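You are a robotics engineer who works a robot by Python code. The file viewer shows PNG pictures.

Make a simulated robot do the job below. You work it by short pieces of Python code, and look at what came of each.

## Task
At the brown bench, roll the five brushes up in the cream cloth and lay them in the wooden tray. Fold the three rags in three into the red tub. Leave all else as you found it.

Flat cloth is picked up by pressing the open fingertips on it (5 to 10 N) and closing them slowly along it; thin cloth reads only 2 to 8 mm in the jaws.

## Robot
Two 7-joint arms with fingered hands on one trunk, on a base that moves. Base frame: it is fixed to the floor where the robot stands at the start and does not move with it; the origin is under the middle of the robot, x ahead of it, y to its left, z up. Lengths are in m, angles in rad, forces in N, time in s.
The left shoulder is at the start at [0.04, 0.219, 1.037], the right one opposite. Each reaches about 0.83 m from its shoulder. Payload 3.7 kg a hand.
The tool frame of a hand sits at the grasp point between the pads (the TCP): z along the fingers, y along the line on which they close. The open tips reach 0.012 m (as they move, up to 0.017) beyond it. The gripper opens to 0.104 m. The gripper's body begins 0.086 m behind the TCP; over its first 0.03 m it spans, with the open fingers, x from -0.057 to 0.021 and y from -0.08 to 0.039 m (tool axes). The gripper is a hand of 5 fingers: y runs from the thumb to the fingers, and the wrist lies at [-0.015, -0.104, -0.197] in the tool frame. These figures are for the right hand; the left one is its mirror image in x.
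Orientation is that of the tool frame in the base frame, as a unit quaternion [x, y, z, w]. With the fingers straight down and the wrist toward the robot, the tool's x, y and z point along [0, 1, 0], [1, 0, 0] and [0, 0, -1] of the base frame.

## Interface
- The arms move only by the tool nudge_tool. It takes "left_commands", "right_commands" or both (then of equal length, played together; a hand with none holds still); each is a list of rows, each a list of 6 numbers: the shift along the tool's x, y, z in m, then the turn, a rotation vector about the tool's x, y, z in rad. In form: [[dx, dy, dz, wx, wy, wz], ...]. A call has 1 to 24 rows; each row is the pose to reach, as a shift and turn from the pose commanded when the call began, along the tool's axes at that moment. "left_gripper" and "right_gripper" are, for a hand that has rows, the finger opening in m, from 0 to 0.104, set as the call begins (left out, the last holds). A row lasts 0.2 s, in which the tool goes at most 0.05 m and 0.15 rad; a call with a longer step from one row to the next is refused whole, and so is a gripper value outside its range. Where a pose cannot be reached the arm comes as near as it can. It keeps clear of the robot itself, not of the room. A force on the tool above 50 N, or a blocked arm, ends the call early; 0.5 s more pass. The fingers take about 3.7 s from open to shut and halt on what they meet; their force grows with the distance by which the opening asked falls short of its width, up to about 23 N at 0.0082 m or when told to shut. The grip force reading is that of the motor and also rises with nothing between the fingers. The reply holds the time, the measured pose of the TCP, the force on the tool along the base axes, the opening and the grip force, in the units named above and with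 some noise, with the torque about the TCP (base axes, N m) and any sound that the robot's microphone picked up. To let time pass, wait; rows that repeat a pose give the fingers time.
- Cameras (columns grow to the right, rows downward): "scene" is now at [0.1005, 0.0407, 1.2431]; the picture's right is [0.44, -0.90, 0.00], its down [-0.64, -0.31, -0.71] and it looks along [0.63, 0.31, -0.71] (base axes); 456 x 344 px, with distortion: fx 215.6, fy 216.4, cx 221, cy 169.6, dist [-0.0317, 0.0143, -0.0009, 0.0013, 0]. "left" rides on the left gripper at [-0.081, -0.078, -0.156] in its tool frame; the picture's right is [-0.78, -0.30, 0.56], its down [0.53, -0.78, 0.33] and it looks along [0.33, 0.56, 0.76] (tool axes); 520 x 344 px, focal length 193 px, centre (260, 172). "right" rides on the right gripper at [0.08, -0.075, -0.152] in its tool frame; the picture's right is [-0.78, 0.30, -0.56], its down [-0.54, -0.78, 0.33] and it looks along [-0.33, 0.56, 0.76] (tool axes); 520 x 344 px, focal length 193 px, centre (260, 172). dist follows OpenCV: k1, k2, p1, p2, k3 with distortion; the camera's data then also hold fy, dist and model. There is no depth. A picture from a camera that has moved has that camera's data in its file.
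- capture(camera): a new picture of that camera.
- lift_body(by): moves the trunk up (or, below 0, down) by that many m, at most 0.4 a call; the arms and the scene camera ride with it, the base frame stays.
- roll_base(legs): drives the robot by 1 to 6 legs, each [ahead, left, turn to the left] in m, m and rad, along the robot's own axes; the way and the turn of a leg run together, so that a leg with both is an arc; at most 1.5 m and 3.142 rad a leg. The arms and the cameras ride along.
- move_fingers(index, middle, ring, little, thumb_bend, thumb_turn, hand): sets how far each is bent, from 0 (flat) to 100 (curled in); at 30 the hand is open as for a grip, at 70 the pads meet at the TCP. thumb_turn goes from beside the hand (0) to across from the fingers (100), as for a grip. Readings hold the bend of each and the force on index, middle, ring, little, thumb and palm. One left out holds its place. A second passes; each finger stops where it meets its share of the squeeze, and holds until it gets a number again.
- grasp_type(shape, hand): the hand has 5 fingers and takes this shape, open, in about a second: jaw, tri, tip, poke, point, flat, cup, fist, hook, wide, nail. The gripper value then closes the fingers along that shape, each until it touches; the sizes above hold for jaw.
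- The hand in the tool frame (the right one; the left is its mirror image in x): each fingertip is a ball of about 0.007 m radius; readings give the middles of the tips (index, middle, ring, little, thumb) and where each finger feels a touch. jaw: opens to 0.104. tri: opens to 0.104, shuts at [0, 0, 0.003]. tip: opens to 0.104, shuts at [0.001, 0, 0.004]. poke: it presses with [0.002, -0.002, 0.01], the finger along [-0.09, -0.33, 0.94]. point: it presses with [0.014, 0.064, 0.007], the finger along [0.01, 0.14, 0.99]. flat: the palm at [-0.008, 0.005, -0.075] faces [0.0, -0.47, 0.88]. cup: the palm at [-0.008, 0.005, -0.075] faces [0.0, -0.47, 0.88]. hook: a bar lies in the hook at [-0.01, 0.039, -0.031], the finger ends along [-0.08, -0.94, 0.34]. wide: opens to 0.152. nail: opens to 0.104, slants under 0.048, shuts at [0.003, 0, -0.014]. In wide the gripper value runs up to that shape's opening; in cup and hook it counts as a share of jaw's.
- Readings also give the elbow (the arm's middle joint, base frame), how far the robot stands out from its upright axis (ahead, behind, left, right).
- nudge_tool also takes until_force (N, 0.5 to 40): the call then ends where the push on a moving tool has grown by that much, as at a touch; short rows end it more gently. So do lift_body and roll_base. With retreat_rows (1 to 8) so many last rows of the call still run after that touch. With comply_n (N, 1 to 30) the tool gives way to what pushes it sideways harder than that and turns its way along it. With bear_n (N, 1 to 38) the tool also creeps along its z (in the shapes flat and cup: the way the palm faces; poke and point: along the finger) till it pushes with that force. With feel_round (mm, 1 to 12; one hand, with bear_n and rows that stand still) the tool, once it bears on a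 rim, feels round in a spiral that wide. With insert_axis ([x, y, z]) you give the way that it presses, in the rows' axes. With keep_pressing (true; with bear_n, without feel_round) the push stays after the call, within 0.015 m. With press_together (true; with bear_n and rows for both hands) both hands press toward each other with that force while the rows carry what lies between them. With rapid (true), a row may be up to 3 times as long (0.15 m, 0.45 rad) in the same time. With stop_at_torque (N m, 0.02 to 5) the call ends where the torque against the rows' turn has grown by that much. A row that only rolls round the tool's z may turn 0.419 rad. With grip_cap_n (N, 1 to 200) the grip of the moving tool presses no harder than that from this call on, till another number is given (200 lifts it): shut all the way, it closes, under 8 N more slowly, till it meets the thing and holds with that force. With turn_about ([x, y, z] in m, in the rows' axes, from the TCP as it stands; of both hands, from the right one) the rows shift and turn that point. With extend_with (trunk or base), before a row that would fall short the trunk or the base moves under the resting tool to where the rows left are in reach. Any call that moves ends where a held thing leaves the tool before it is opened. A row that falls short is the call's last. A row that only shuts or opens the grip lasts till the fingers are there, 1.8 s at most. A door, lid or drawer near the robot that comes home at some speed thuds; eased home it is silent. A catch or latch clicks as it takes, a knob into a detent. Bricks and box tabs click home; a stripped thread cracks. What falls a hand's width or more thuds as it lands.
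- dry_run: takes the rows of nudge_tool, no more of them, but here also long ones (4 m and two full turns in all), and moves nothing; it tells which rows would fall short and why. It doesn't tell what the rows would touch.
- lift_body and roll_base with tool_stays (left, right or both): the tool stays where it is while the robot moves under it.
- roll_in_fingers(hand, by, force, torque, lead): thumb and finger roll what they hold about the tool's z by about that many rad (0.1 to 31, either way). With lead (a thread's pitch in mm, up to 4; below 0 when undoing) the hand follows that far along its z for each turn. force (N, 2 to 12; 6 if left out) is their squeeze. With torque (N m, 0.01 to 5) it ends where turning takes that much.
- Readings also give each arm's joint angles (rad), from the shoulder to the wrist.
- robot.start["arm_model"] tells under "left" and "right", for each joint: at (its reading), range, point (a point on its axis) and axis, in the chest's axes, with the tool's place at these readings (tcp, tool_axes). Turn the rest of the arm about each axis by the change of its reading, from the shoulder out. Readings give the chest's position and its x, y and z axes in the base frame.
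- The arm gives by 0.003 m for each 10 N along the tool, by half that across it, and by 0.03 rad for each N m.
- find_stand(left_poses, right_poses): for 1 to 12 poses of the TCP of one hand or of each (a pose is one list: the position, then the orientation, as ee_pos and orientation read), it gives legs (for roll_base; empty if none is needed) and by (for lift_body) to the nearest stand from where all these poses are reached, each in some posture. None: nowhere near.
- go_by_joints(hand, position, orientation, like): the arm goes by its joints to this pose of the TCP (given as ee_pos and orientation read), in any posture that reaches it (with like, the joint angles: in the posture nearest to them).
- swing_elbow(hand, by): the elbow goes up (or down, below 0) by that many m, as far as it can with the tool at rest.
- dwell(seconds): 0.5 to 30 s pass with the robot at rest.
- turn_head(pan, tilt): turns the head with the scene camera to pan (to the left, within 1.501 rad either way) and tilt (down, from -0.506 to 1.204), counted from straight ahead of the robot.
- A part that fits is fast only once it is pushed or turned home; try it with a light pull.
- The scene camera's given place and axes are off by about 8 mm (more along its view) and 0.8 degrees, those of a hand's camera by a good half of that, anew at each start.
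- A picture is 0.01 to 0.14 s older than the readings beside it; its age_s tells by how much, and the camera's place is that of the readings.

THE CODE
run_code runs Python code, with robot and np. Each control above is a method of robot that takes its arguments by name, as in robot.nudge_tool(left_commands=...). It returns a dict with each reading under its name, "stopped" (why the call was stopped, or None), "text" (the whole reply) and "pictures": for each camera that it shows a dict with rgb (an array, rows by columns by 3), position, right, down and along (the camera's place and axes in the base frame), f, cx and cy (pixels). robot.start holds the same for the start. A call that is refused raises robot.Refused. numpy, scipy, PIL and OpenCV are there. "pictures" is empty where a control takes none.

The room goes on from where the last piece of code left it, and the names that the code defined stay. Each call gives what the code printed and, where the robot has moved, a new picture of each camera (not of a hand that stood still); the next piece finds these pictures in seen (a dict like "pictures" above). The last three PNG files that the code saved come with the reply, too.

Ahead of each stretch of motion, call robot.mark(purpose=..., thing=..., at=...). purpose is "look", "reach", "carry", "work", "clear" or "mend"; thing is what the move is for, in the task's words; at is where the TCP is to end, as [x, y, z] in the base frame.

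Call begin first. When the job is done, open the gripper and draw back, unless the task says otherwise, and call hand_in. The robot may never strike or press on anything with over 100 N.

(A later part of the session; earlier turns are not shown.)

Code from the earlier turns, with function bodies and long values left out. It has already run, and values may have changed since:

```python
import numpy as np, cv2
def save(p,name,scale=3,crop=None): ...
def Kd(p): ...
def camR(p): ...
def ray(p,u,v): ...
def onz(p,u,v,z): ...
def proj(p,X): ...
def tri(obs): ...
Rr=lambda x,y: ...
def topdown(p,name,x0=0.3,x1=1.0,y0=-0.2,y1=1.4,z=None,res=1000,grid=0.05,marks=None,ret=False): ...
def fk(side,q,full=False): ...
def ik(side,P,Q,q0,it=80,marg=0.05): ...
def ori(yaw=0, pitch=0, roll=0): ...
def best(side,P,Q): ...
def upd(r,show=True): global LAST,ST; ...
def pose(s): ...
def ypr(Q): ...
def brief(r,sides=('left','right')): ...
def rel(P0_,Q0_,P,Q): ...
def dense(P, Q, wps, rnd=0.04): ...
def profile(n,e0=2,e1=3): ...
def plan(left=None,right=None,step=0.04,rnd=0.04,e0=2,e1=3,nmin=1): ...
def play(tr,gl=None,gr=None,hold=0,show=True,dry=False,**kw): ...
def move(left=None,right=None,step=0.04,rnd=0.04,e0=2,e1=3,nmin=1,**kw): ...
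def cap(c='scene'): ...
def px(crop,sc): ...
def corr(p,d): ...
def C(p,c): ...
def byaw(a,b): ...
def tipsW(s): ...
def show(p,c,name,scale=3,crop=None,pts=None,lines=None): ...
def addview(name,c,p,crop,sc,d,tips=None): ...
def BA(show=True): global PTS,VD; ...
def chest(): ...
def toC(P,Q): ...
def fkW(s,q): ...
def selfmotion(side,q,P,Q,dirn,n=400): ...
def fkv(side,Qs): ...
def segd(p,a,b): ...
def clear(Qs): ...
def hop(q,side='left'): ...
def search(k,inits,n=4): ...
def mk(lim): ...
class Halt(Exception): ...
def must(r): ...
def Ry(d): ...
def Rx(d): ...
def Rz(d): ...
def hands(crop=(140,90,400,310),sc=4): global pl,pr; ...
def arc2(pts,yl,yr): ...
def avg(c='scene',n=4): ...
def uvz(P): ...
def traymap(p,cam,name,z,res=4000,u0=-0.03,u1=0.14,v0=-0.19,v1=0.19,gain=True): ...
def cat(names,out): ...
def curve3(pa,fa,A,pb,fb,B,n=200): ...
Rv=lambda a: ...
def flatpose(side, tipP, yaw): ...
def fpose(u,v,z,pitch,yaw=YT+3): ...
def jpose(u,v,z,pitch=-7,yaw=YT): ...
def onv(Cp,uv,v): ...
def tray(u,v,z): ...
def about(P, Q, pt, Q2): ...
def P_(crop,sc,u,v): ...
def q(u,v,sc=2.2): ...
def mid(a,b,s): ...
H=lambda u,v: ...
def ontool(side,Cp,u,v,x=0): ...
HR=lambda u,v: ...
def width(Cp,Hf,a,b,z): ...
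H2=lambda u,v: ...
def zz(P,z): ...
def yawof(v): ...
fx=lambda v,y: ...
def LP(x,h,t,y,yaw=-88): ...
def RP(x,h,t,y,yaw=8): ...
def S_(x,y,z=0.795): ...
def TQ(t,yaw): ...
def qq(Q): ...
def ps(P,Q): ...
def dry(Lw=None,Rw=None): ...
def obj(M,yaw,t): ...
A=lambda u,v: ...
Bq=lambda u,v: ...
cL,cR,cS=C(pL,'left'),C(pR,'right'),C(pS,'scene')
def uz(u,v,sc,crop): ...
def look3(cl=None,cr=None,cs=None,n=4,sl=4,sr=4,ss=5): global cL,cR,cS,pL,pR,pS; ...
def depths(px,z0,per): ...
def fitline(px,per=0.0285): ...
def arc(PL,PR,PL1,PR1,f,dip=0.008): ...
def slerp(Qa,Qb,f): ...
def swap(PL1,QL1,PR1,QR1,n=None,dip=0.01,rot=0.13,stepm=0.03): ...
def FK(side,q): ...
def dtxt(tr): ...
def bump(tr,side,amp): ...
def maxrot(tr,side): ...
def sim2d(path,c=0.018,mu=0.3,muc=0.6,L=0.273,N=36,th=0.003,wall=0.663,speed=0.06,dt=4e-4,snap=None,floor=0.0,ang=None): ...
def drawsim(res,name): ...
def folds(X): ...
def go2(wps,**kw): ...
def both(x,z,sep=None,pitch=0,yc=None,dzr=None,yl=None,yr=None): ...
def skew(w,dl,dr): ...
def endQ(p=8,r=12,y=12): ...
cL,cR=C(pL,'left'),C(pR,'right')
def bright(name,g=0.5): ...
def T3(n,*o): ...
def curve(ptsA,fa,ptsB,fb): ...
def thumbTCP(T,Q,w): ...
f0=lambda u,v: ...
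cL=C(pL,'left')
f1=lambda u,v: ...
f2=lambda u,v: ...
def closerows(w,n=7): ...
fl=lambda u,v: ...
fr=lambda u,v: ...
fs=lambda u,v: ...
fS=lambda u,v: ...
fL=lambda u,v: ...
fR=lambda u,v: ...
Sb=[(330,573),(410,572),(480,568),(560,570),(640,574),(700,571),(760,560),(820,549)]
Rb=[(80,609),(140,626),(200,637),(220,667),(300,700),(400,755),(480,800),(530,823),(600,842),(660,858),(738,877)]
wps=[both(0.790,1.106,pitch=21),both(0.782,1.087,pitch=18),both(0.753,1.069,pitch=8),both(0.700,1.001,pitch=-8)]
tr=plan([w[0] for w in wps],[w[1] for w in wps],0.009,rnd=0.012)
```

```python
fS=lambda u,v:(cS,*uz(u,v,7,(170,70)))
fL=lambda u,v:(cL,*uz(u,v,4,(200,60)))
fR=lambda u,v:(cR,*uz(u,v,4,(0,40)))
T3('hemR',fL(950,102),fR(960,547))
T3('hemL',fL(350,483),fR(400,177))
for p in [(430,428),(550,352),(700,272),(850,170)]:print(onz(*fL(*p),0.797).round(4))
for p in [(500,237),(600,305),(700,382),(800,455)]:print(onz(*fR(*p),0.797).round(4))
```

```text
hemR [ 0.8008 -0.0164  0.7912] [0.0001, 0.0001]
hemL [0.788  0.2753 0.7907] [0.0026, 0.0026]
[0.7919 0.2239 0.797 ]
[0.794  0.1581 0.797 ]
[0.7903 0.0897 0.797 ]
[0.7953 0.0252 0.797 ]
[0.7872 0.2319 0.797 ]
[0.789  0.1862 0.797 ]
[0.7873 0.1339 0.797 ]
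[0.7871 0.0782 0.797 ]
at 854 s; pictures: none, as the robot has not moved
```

```python
import time
t0=time.time()
base=[(0.795,0.30),(0.79,0.288),(0.753,0.270),(0.700,0.202)]
res=[]
for rest in ([(0.703,0.19),(0.79,0.107),(0.712,0.062),(0.712,0.062)],[(0.705,0.18),(0.79,0.105),(0.712,0.062),(0.712,0.062)],[(0.79,0.107),(0.712,0.062),(0.712,0.062)]):
    out=sim2d(base+rest,L=0.290,N=36,wall=0.663,mu=0.6);res.append(out);print(rest,folds(out[-1]),round(time.time()-t0,1))
drawsim(res,'a.png')
```

```text
[(0.703, 0.19), (0.79, 0.107), (0.712, 0.062), (0.712, 0.062)] hem 0.810 max 0.810 min 0.704 1.3
[(0.705, 0.18), (0.79, 0.105), (0.712, 0.062), (0.712, 0.062)] hem 0.810 max 0.810 min 0.702 2.6
[(0.79, 0.107), (0.712, 0.062), (0.712, 0.062)] hem 0.810 max 0.810 min 0.704 3.9
at 854 s; pictures: a.png
```

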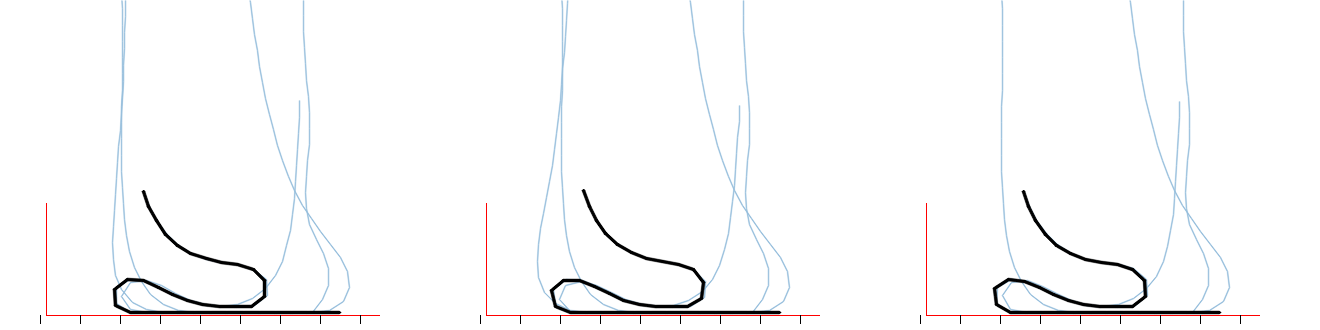

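```python
res=[]
base=[(0.778,0.30),(0.772,0.288),(0.745,0.270),(0.700,0.202)]
for rest in ([(0.79,0.107),(0.712,0.062),(0.712,0.062)],[(0.703,0.19),(0.79,0.107),(0.712,0.062),(0.712,0.062)],[(0.75,0.165),(0.795,0.10),(0.79,0.09),(0.712,0.055),(0.712,0.055)],[(0.795,0.095),(0.712,0.05),(0.712,0.05)],[(0.795,0.085),(0.712,0.045),(0.712,0.045)]):
    out=sim2d(base+rest,L=0.290,N=36,wall=0.663,mu=0.6);res.append(out);print(rest,folds(out[-1]))
out=sim2d([(0.762,0.296),(0.756,0.284),(0.73,0.266),(0.697,0.196),(0.779,0.103),(0.695,0.066),(0.695,0.066)],L=0.284,mu=0.6);res.append(out);print('teal',folds(out[-1]))
drawsim(res,'a.png')
```

```text
[(0.79, 0.107), (0.712, 0.062), (0.712, 0.062)] hem 0.779 max 0.792 min 0.691
[(0.703, 0.19), (0.79, 0.107), (0.712, 0.062), (0.712, 0.062)] hem 0.779 max 0.792 min 0.691
[(0.75, 0.165), (0.795, 0.1), (0.79, 0.09), (0.712, 0.055), (0.712, 0.055)] hem 0.779 max 0.791 min 0.690
[(0.795, 0.095), (0.712, 0.05), (0.712, 0.05)] hem 0.779 max 0.792 min 0.689
[(0.795, 0.085), (0.712, 0.045), (0.712, 0.045)] hem 0.779 max 0.792 min 0.687
teal hem 0.761 max 0.761 min 0.695
at 854 s; pictures: a.png
```

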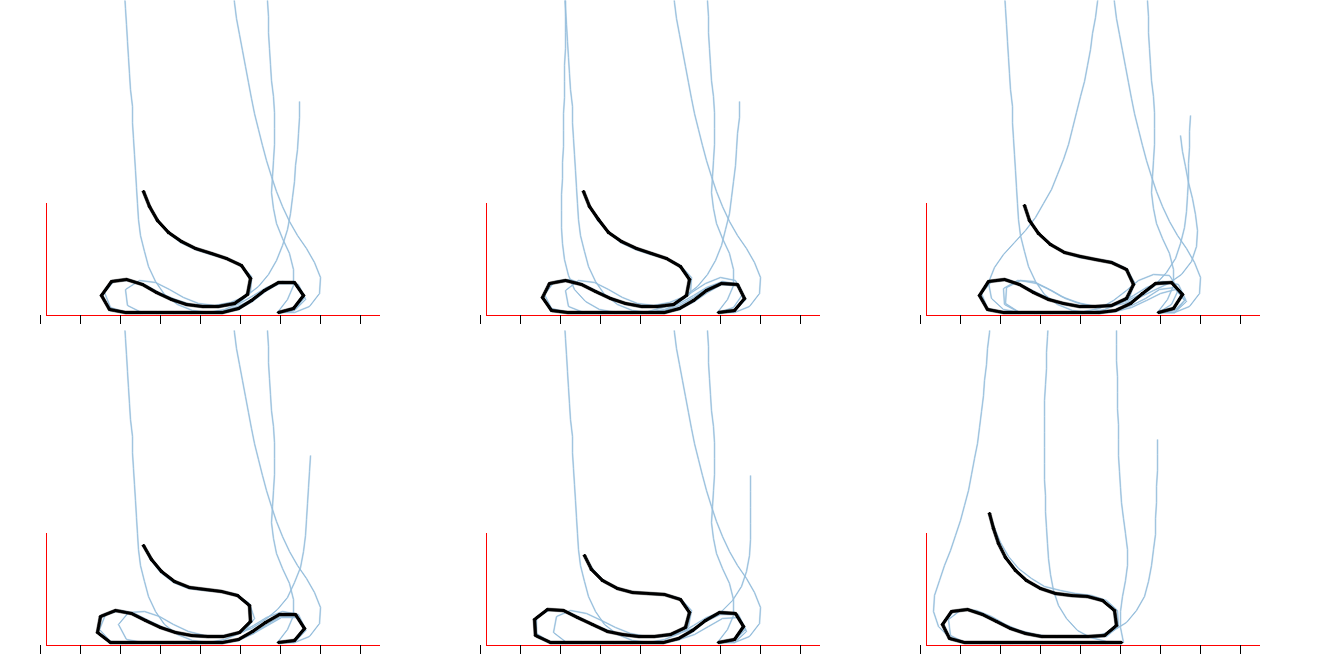

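```python
res=[]
base=[(0.792,0.302),(0.786,0.290),(0.758,0.272),(0.700,0.202)]
for rest in ([(0.79,0.107),(0.712,0.062),(0.712,0.062)],[(0.703,0.19),(0.79,0.107),(0.712,0.062),(0.712,0.062)],[(0.77,0.17),(0.795,0.13),(0.795,0.095),(0.712,0.055),(0.712,0.055)],[(0.795,0.095),(0.712,0.05),(0.712,0.05)],[(0.795,0.14),(0.795,0.085),(0.712,0.045),(0.712,0.045)],[(0.795,0.14),(0.795,0.085),(0.76,0.055),(0.712,0.045),(0.712,0.045)]):
    out=sim2d(base+rest,L=0.290,N=36,wall=0.663,mu=0.6);res.append(out);print(rest,folds(out[-1]))
drawsim(res,'a.png')
```

```text
[(0.79, 0.107), (0.712, 0.062), (0.712, 0.062)] hem 0.791 max 0.791 min 0.707
[(0.703, 0.19), (0.79, 0.107), (0.712, 0.062), (0.712, 0.062)] hem 0.791 max 0.791 min 0.705
[(0.77, 0.17), (0.795, 0.13), (0.795, 0.095), (0.712, 0.055), (0.712, 0.055)] hem 0.791 max 0.791 min 0.712
[(0.795, 0.095), (0.712, 0.05), (0.712, 0.05)] hem 0.791 max 0.791 min 0.704
[(0.795, 0.14), (0.795, 0.085), (0.712, 0.045), (0.712, 0.045)] hem 0.791 max 0.791 min 0.712
[(0.795, 0.14), (0.795, 0.085), (0.76, 0.055), (0.712, 0.045), (0.712, 0.045)] hem 0.791 max 0.791 min 0.712
at 854 s; pictures: a.png
```

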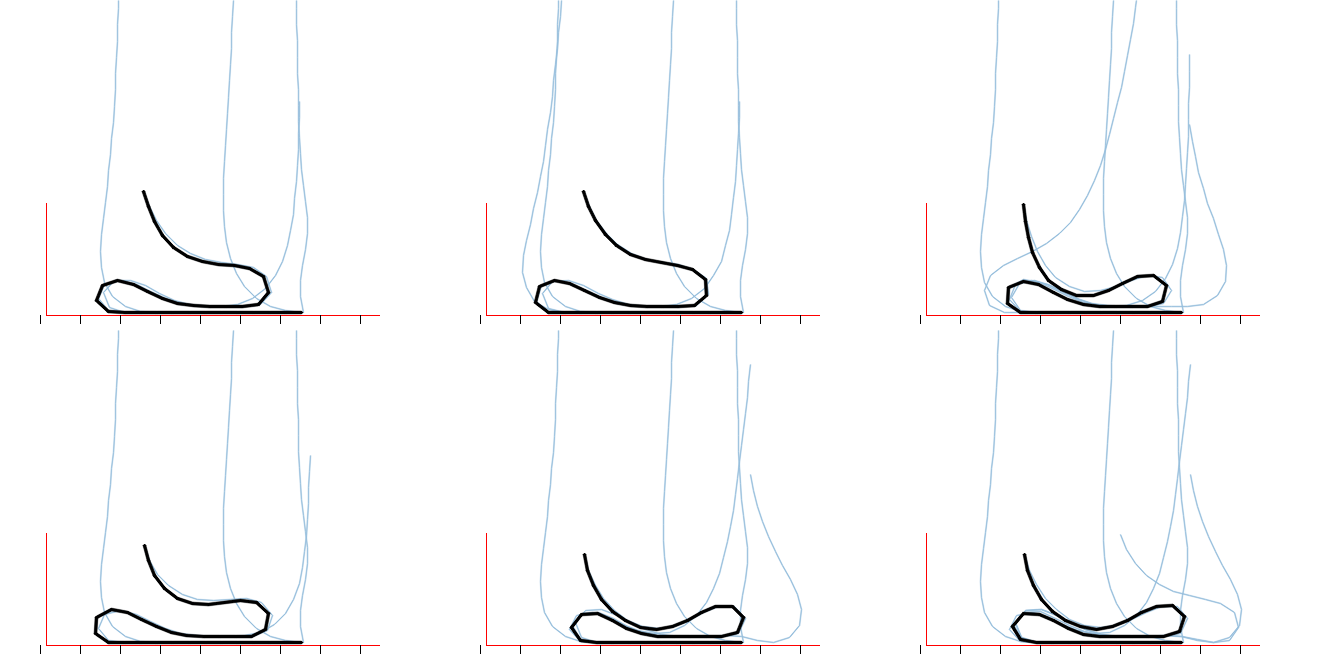

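```python
res=[]
for rest in ([(0.792,0.118),(0.792,0.10),(0.712,0.058),(0.712,0.058)],[(0.792,0.125),(0.792,0.10),(0.712,0.058),(0.712,0.058)],[(0.792,0.125),(0.792,0.095),(0.715,0.058),(0.715,0.058)],[(0.792,0.13),(0.792,0.10),(0.715,0.058),(0.715,0.058)],[(0.792,0.125),(0.792,0.085),(0.76,0.06),(0.715,0.052),(0.715,0.052)],[(0.792,0.13),(0.792,0.09),(0.715,0.052),(0.715,0.052)]):
    out=sim2d(base+rest,L=0.290,N=36,wall=0.663,mu=0.6);res.append(out);X=out[-1]
    dx=np.diff(X[:,0]);k=[i+1 for i in range(len(dx)-1) if dx[i]*dx[i+1]<0];print(rest,[(i,round(X[i,0],3)) for i in k])
drawsim(res,'a.png')
```

```text
[(0.792, 0.118), (0.792, 0.1), (0.712, 0.058), (0.712, 0.058)] [(12, np.float64(0.778)), (24, np.float64(0.695))]
[(0.792, 0.125), (0.792, 0.1), (0.712, 0.058), (0.712, 0.058)] [(13, np.float64(0.777)), (24, np.float64(0.698))]
[(0.792, 0.125), (0.792, 0.095), (0.715, 0.058), (0.715, 0.058)] [(13, np.float64(0.779)), (24, np.float64(0.698))]
[(0.792, 0.13), (0.792, 0.1), (0.715, 0.058), (0.715, 0.058)] [(13, np.float64(0.78)), (24, np.float64(0.7))]
[(0.792, 0.125), (0.792, 0.085), (0.76, 0.06), (0.715, 0.052), (0.715, 0.052)] [(13, np.float64(0.78)), (24, np.float64(0.698))]
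[(0.792, 0.13), (0.792, 0.09), (0.715, 0.052), (0.715, 0.052)] [(13, np.float64(0.782)), (24, np.float64(0.7))]
at 854 s; pictures: a.png
```

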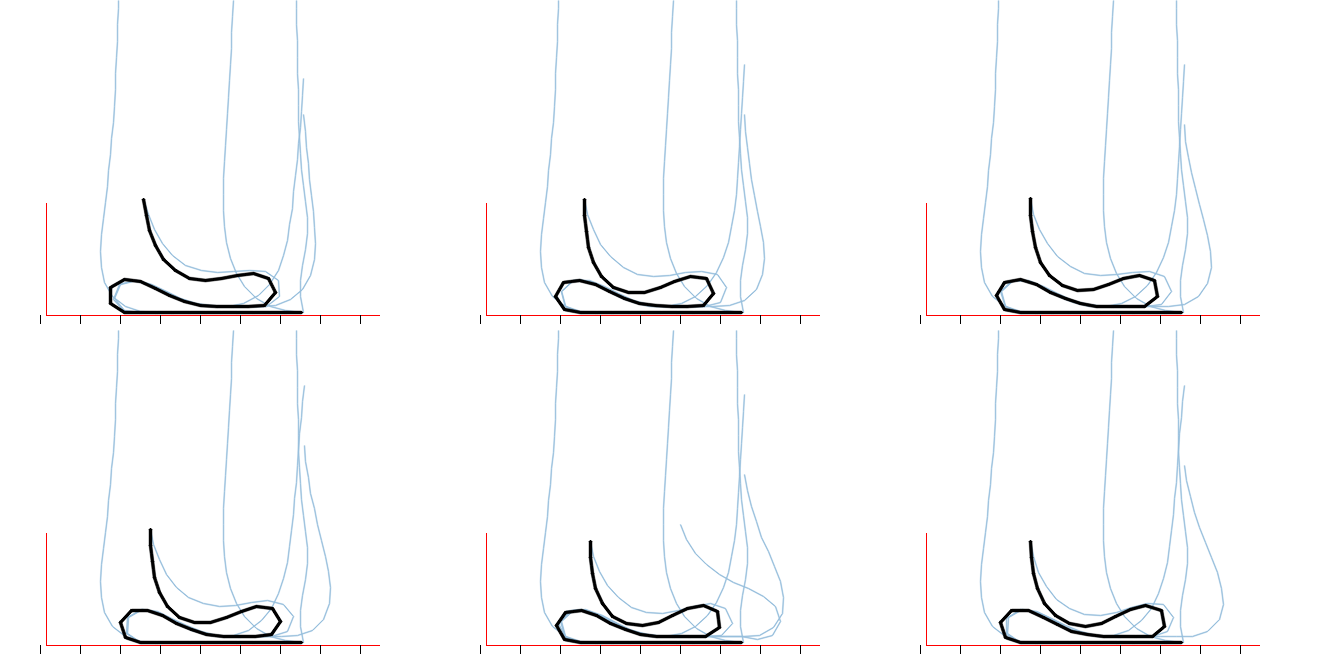

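```python
wps=[both(0.788,0.917,pitch=16),both(0.789,0.899,pitch=16)]
tr=plan([w[0] for w in wps],[w[1] for w in wps],0.010,rnd=0.012);print(len(tr['left']),maxrot(tr,'left'),dtxt(tr))
robot.mark(purpose='work',thing='pink rag',at=wps[-1][0][0].tolist())
r=play(tr,hold=1)
look3((200,0,520,344),(0,0,320,344),(170,90,340,200),4,3,3,7)
```

```text
18 0.02812922635422565 every row is in reach
t 858.4 stopped: None
  L [0.7898 0.2539 0.8987] [ 1.6 16.  -1.1] F [0.0, -0.5, 0.5] w 0.0 g 12.1 ff [0.0, 0.0, 0.1, 0.1, 0.0, 0.0]
  R [0.789  0.0011 0.8926] [ 3.6 15.7 -1.2] F [1.0, -0.2, 0.7] w 0.0 g 12.0 ff [0.0, 0.0, 0.0, 0.0, 0.1, 0.0]
at 859 s; pictures: scene, right, left, a.png, b.png, c.png
```

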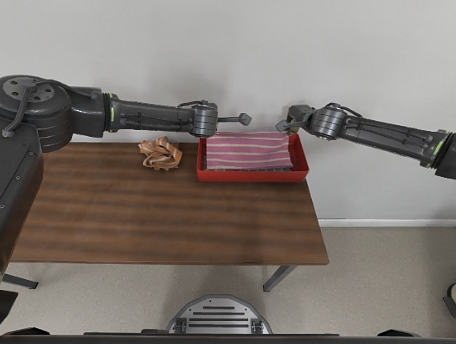

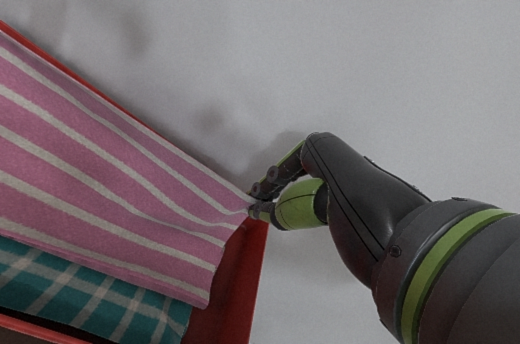

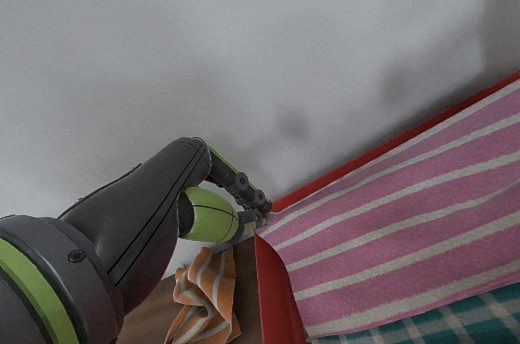

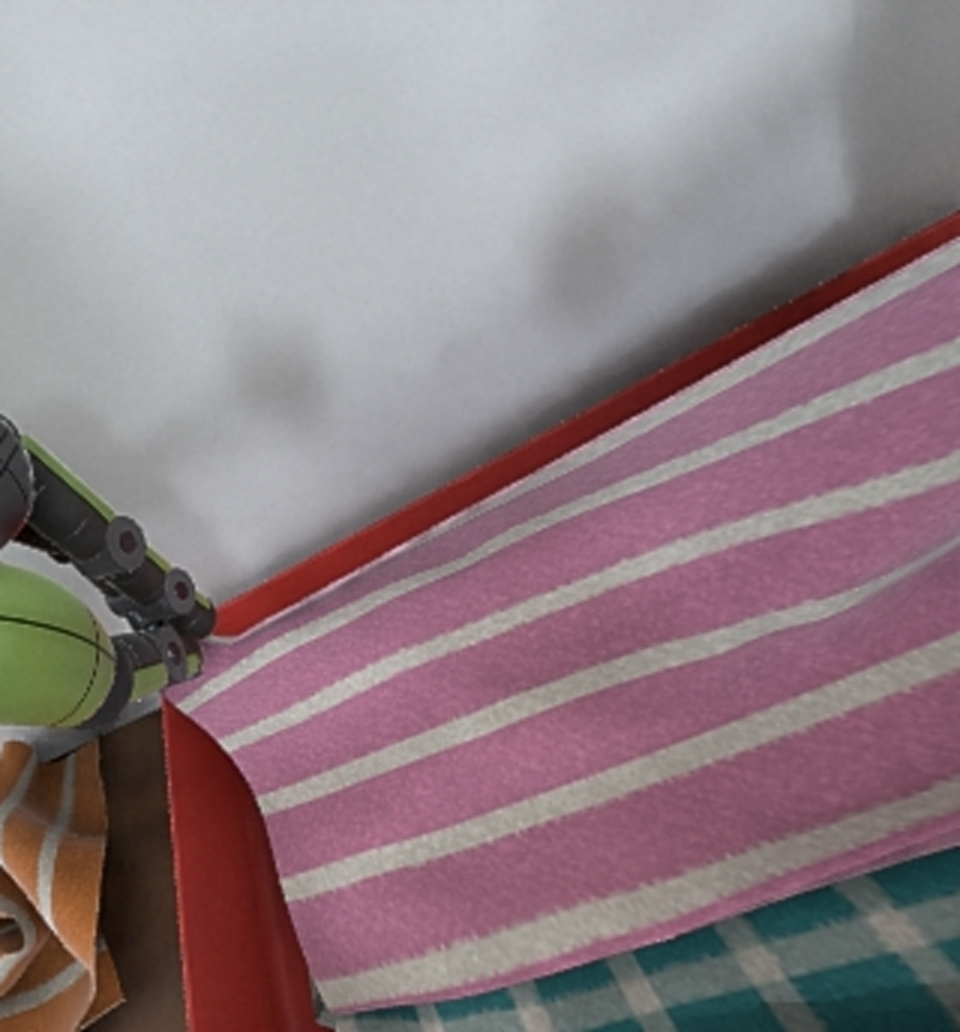

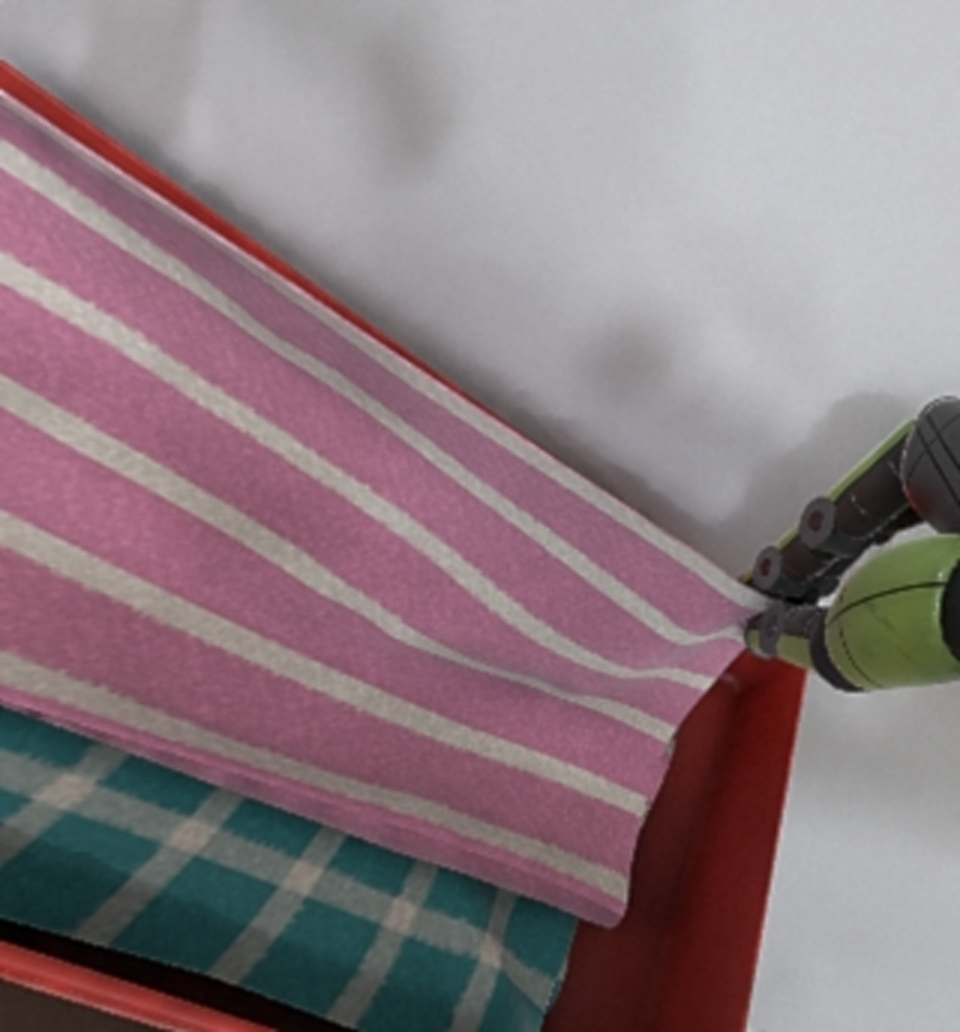

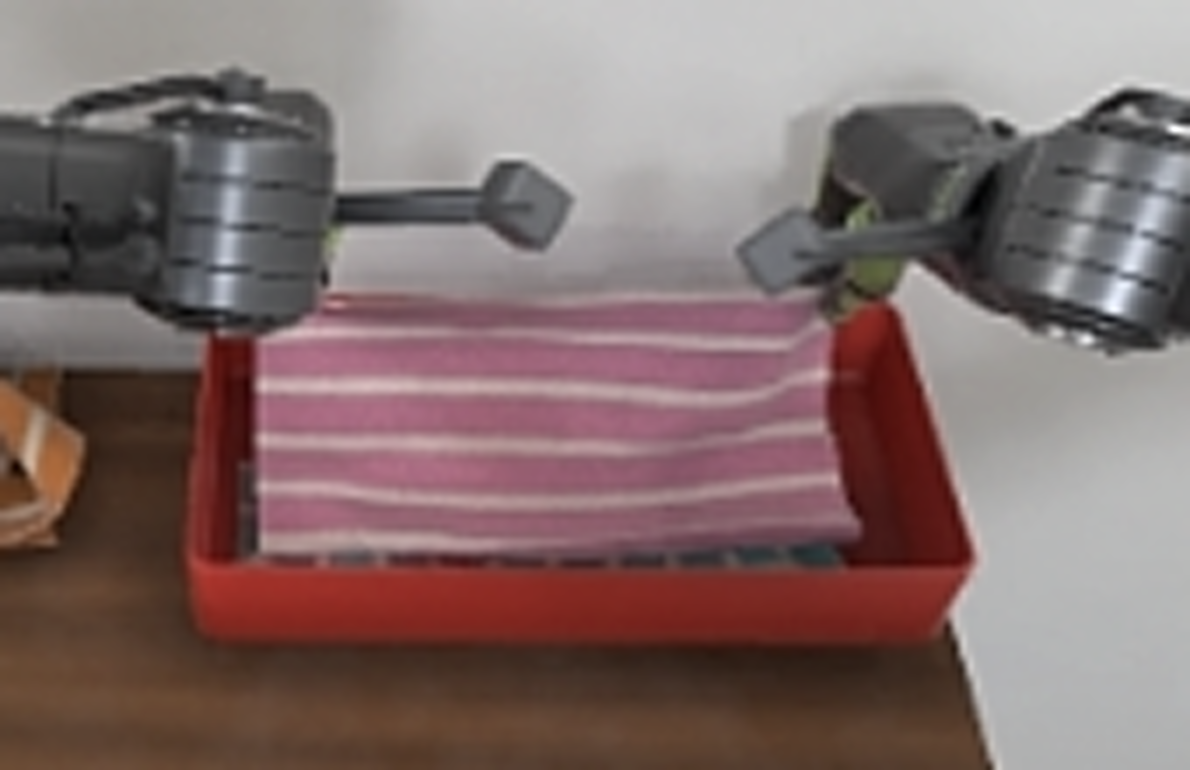

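```python
fS=lambda u,v:(cS,*uz(u,v,7,(170,90)))
fL=lambda u,v:(cL,*uz(u,v,3,(200,0)))
fR=lambda u,v:(cR,*uz(u,v,3,(0,0)))
print('right ends')
for a,b in zip([(830,377),(828,428),(840,480),(855,523),(860,540)],[(710,686),(672,735),(645,808),(630,890),(620,926)]):T3('',fS(*a),fR(*b))
print('left ends')
for a,b in zip([(258,385),(258,441),(258,487),(260,543)],[(225,745),(262,806),(285,890),(322,995)]):T3('',fS(*a),fL(*b))
print('mid stripes')
Ls={1:[(300,640),(450,570),(600,490),(750,430),(950,352)],2:[(300,715),(450,645),(600,580),(750,528),(950,468)],3:[(300,792),(450,730),(600,675),(750,630),(950,548)],4:[(320,878),(450,835),(600,788),(750,728),(950,650)],5:[(350,990),(450,968),(600,925),(750,875),(950,795)]}
Ss={1:[(450,330),(550,331)],2:[(450,385),(550,388)],3:[(450,441),(550,446)],4:[(450,498),(550,501)],5:[(450,541),(550,545)]}
for k in Ls:print(k);curve(Ss[k],fS,Ls[k],fL)
print('edge');curve([(450,551),(550,555),(650,553),(750,547)],fS,[(335,1012),(450,1000),(600,960),(750,908),(950,848)],fL)
```

```text
right ends
 [ 0.7958 -0.0139  0.8235] [0.0003, 0.0003]
 [ 0.7804 -0.0148  0.8018] [0.0009, 0.0009]
 [ 0.7531 -0.0182  0.7926] [0.0008, 0.0008]
 [ 0.7251 -0.0218  0.793 ] [0.0007, 0.0007]
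 [ 0.7138 -0.0221  0.7937] [0.0009, 0.0009]
left ends
 [0.7814 0.2778 0.8311] [0.0005, 0.0005]
 [0.7635 0.2782 0.8095] [0.0006, 0.0006]
 [0.7344 0.2769 0.8076] [0.0004, 0.0004]
 [0.7048 0.275  0.8006] [0.0005, 0.0005]
mid stripes
1
   (450, 330) [0.7839 0.183  0.8663] 0.0 0.75
   (550, 331) [0.7866 0.1342 0.8634] 0.0001 1.81
2
   (450, 385) [0.7803 0.1814 0.8323] 0.0 1.06
   (550, 388) [0.7794 0.1314 0.8314] 0.0 2.11
3
   (450, 441) [0.7636 0.1809 0.8093] 0.0001 1.36
   (550, 446) [0.7611 0.1303 0.8087] 0.0 2.49
4
   (450, 498) [0.7372 0.1811 0.7962] 0.0001 1.73
   (550, 501) [0.7409 0.1299 0.7897] 0.0 2.88
5
   (450, 541) [0.705  0.1824 0.8021] 0.0 2.13
   (550, 545) [0.7101 0.1324 0.7929] 0.0 3.33
edge
   (450, 551) [0.6985 0.1825 0.8025] 0.0001 2.23
   (550, 555) [0.7027 0.1332 0.7945] 0.0 3.45
   (650, 553) [0.7044 0.0966 0.7912] 0.0129 4.0
   (750, 547) [0.6987 0.0757 0.8045] 0.0366 4.0
at 859 s; pictures: none, as the robot has not moved
```

```python
pL=avg('left',10);pR=avg('right',10);pS=avg('scene',10);cL,cR,cS=C(pL,'left'),C(pR,'right'),C(pS,'scene')
show(pR,'right','b.png',8,(130,190,290,330),pts=[[0.80,-0.0164,0.791],[0.82,-0.0164,0.787]])
show(pL,'left','a.png',8,(240,210,400,344),pts=[[0.788,0.2753,0.7907],[0.815,0.2753,0.787]])
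show(pR,'right','c.png',6,(0,200,220,344))
```

```text
at 859 s; pictures: b.png, a.png, c.png
```

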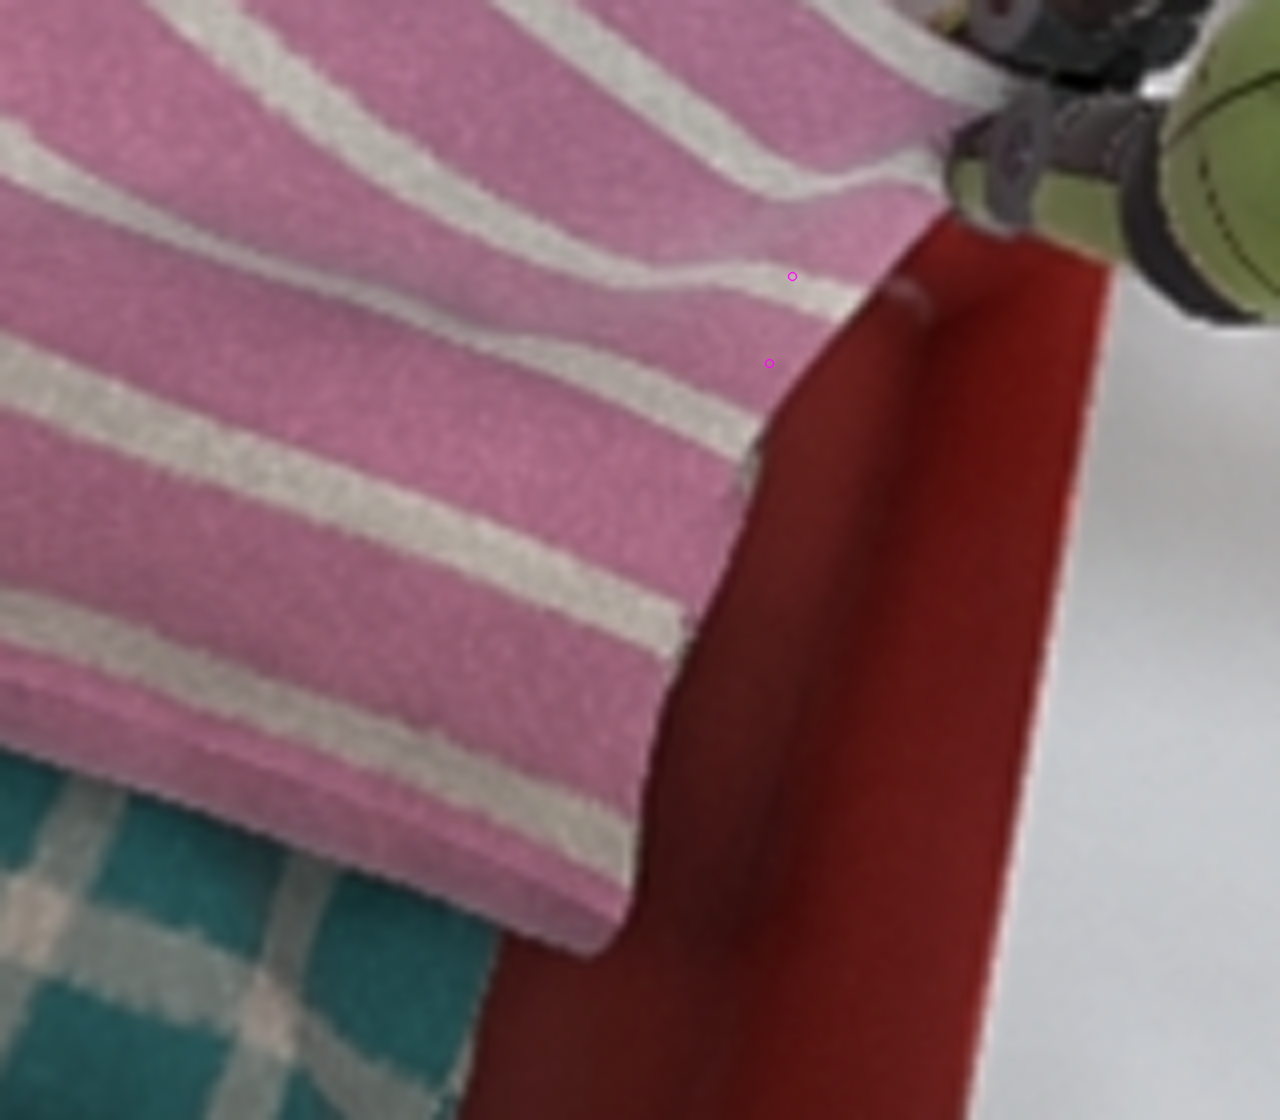

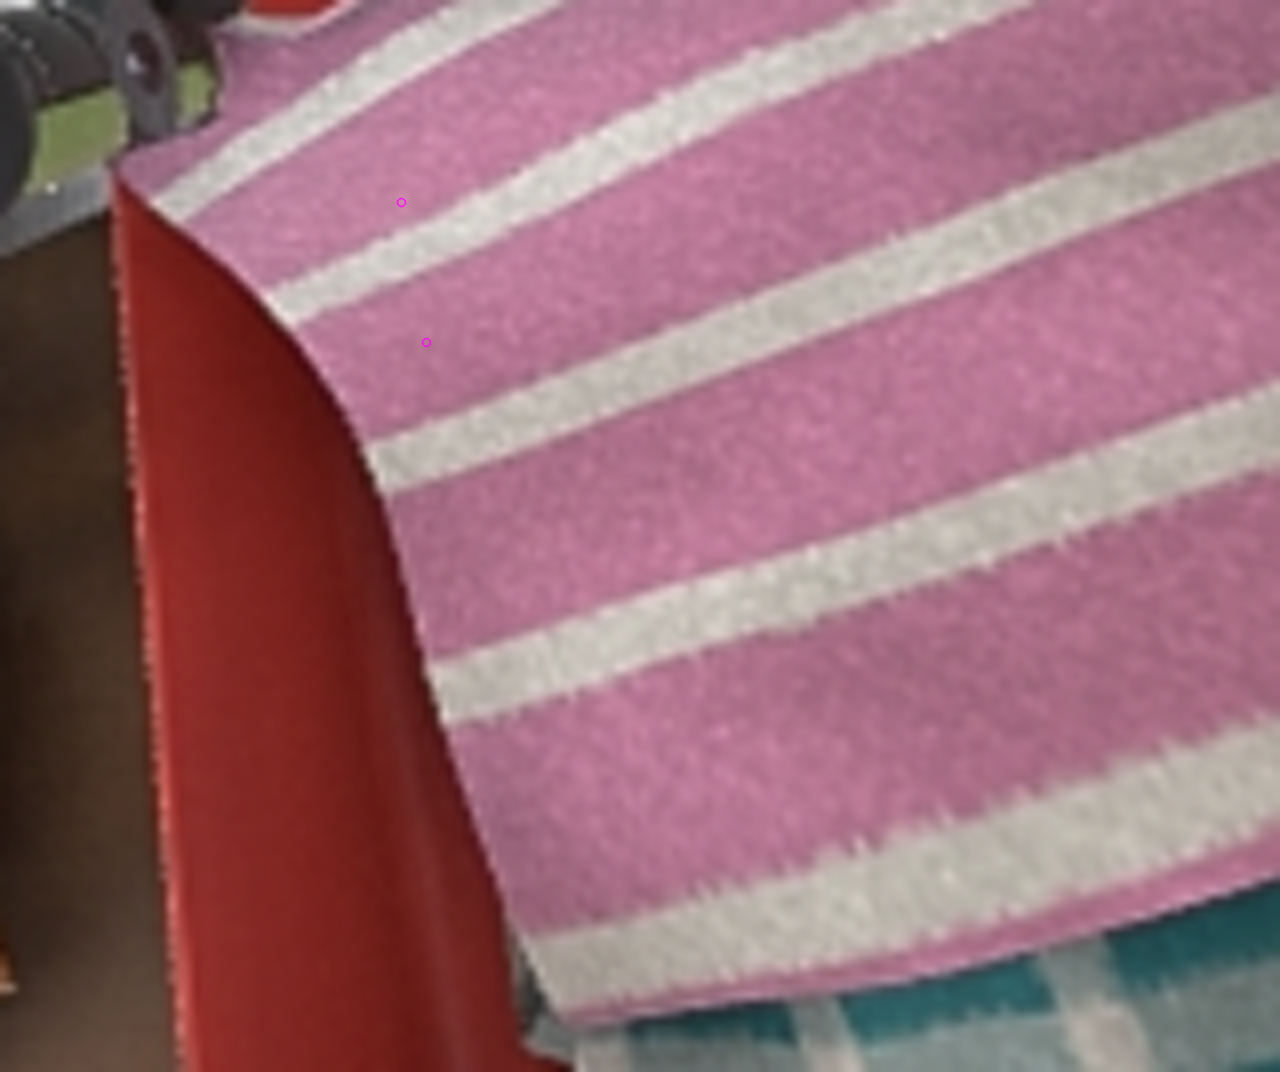

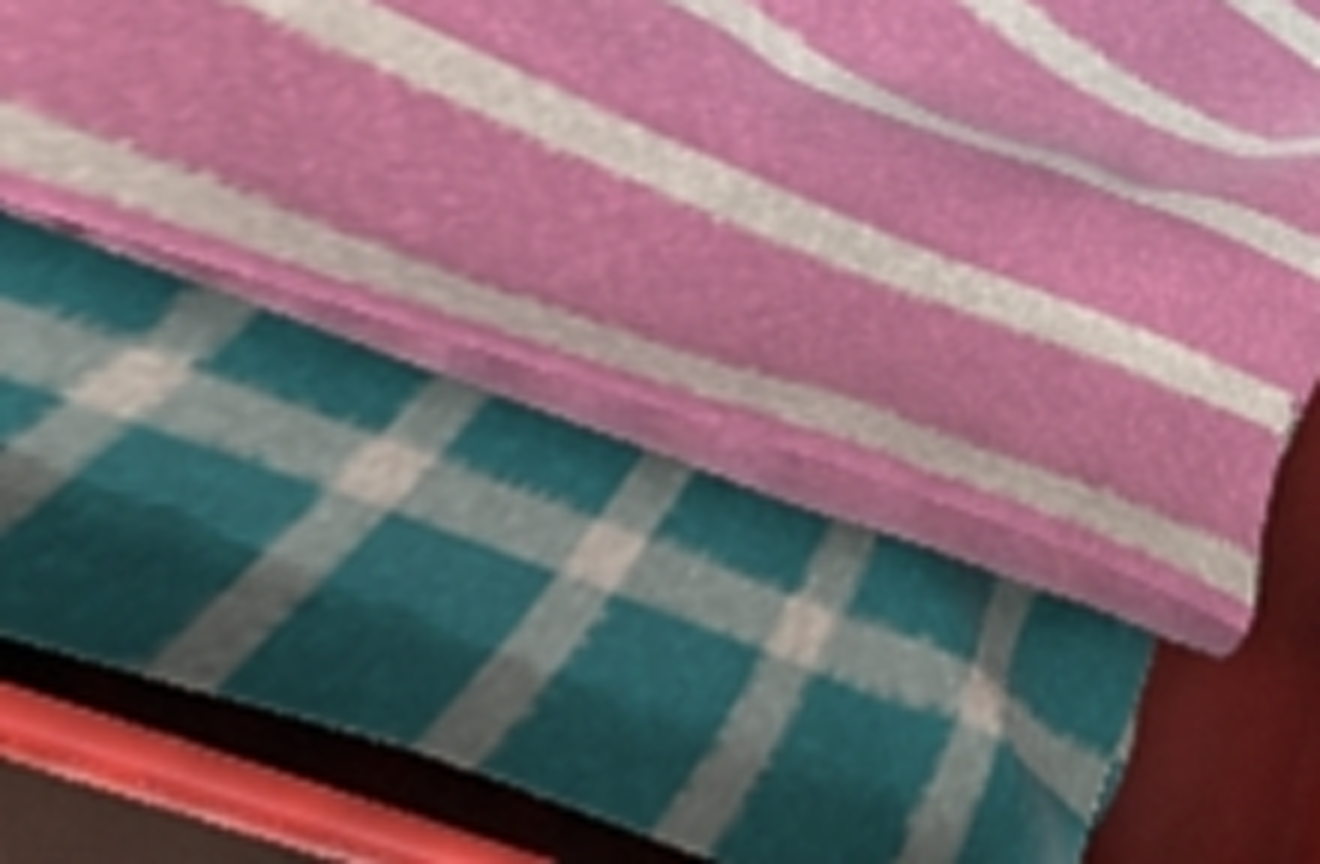

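```python
meas=np.array([(0.785,0.866),(0.780,0.832),(0.763,0.809),(0.738,0.796),(0.706,0.800),(0.699,0.797)])
res=[]
for zt in (0.790,):
  for c in (0.014,0.018,0.024):
    for mu in (0.3,0.8):
        L=0.262
        path=[(0.792,L+0.012),(0.786,L),(0.758,L-0.018),(0.700,1.001-zt),(0.788,0.917-zt),(0.789,0.899-zt),(0.789,0.899-zt)]
        out=sim2d(path,c=c,L=L,N=34,mu=mu);X=out[-1];s=np.linspace(0,L,35)
        pts=np.array([[np.interp(0.034+0.0297*k,s,X[:,0]),np.interp(0.034+0.0297*k,s,X[:,1])+zt] for k in range(5)])
        print(zt,c,mu,pts.round(3).tolist(),'fold',X[:,0].min().round(3),'at s',s[X[:,0].argmin()].round(3),'hem',X[-1,0].round(3));res.append(out)
drawsim(res,'a.png')
```

```text
0.79 0.014 0.3 [[0.791, 0.865], [0.793, 0.835], [0.791, 0.806], [0.766, 0.794], [0.737, 0.798]] fold 0.713 at s 0.185 hem 0.79
0.79 0.014 0.8 [[0.791, 0.865], [0.793, 0.835], [0.791, 0.806], [0.766, 0.794], [0.737, 0.798]] fold 0.714 at s 0.185 hem 0.79
0.79 0.018 0.3 [[0.792, 0.865], [0.796, 0.835], [0.811, 0.81], [0.839, 0.807], [0.861, 0.797]] fold 0.754 at s 0.262 hem 0.754
0.79 0.018 0.8 [[0.789, 0.865], [0.789, 0.835], [0.783, 0.806], [0.758, 0.794], [0.73, 0.804]] fold 0.709 at s 0.177 hem 0.789
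0.79 0.024 0.3 [[0.799, 0.866], [0.815, 0.842], [0.841, 0.827], [0.866, 0.813], [0.856, 0.792]] fold 0.747 at s 0.262 hem 0.747
0.79 0.024 0.8 [[0.787, 0.865], [0.781, 0.836], [0.764, 0.811], [0.736, 0.807], [0.707, 0.813]] fold 0.697 at s 0.17 hem 0.784
at 859 s; pictures: a.png
```

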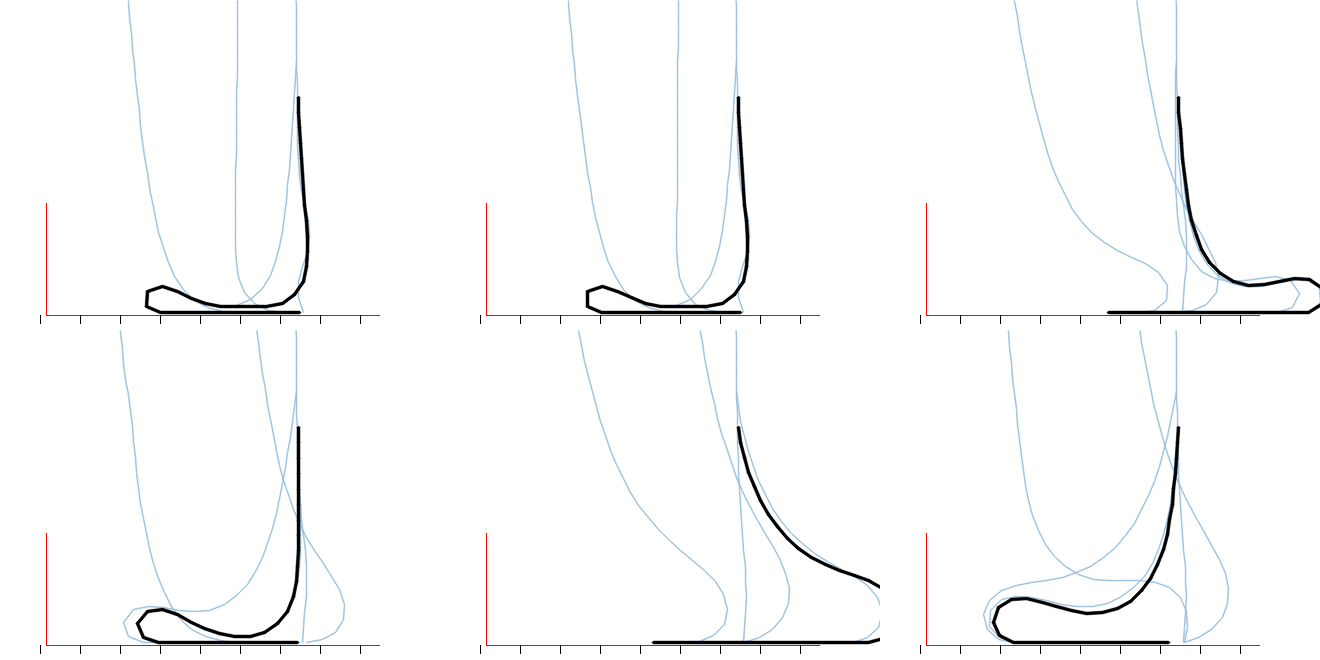

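```python
wps=[both(0.785,0.98,pitch=20),both(0.795,1.07,pitch=30),both(0.806,1.098,pitch=35)]
tr=plan([w[0] for w in wps],[w[1] for w in wps],0.016,rnd=0.03);print(len(tr['left']),maxrot(tr,'left'),dtxt(tr))
robot.mark(purpose='mend',thing='pink rag',at=wps[-1][0][0].tolist())
r=play(tr,hold=3)
look3((200,60,520,344),(0,60,320,344),(170,70,340,200),4,4,4,7)
```

```text
15 0.03895192478826744 every row is in reach
t 862.2 stopped: None
  L [0.8061 0.2539 1.0978] [ 1.8 34.7 -0.7] F [-0.2, -1.0, 0.5] w 0.0 g 11.6 ff [0.0, 0.0, 0.0, 0.0, 0.0, 0.1]
  R [0.8058 0.0016 1.0905] [ 3.3 35.1 -2.2] F [1.2, -1.1, 0.2] w 0.0 g 12.1 ff [0.0, 0.0, 0.1, 0.1, 0.1, 0.0]
at 864 s; pictures: scene, right, left, a.png, b.png, c.png
```

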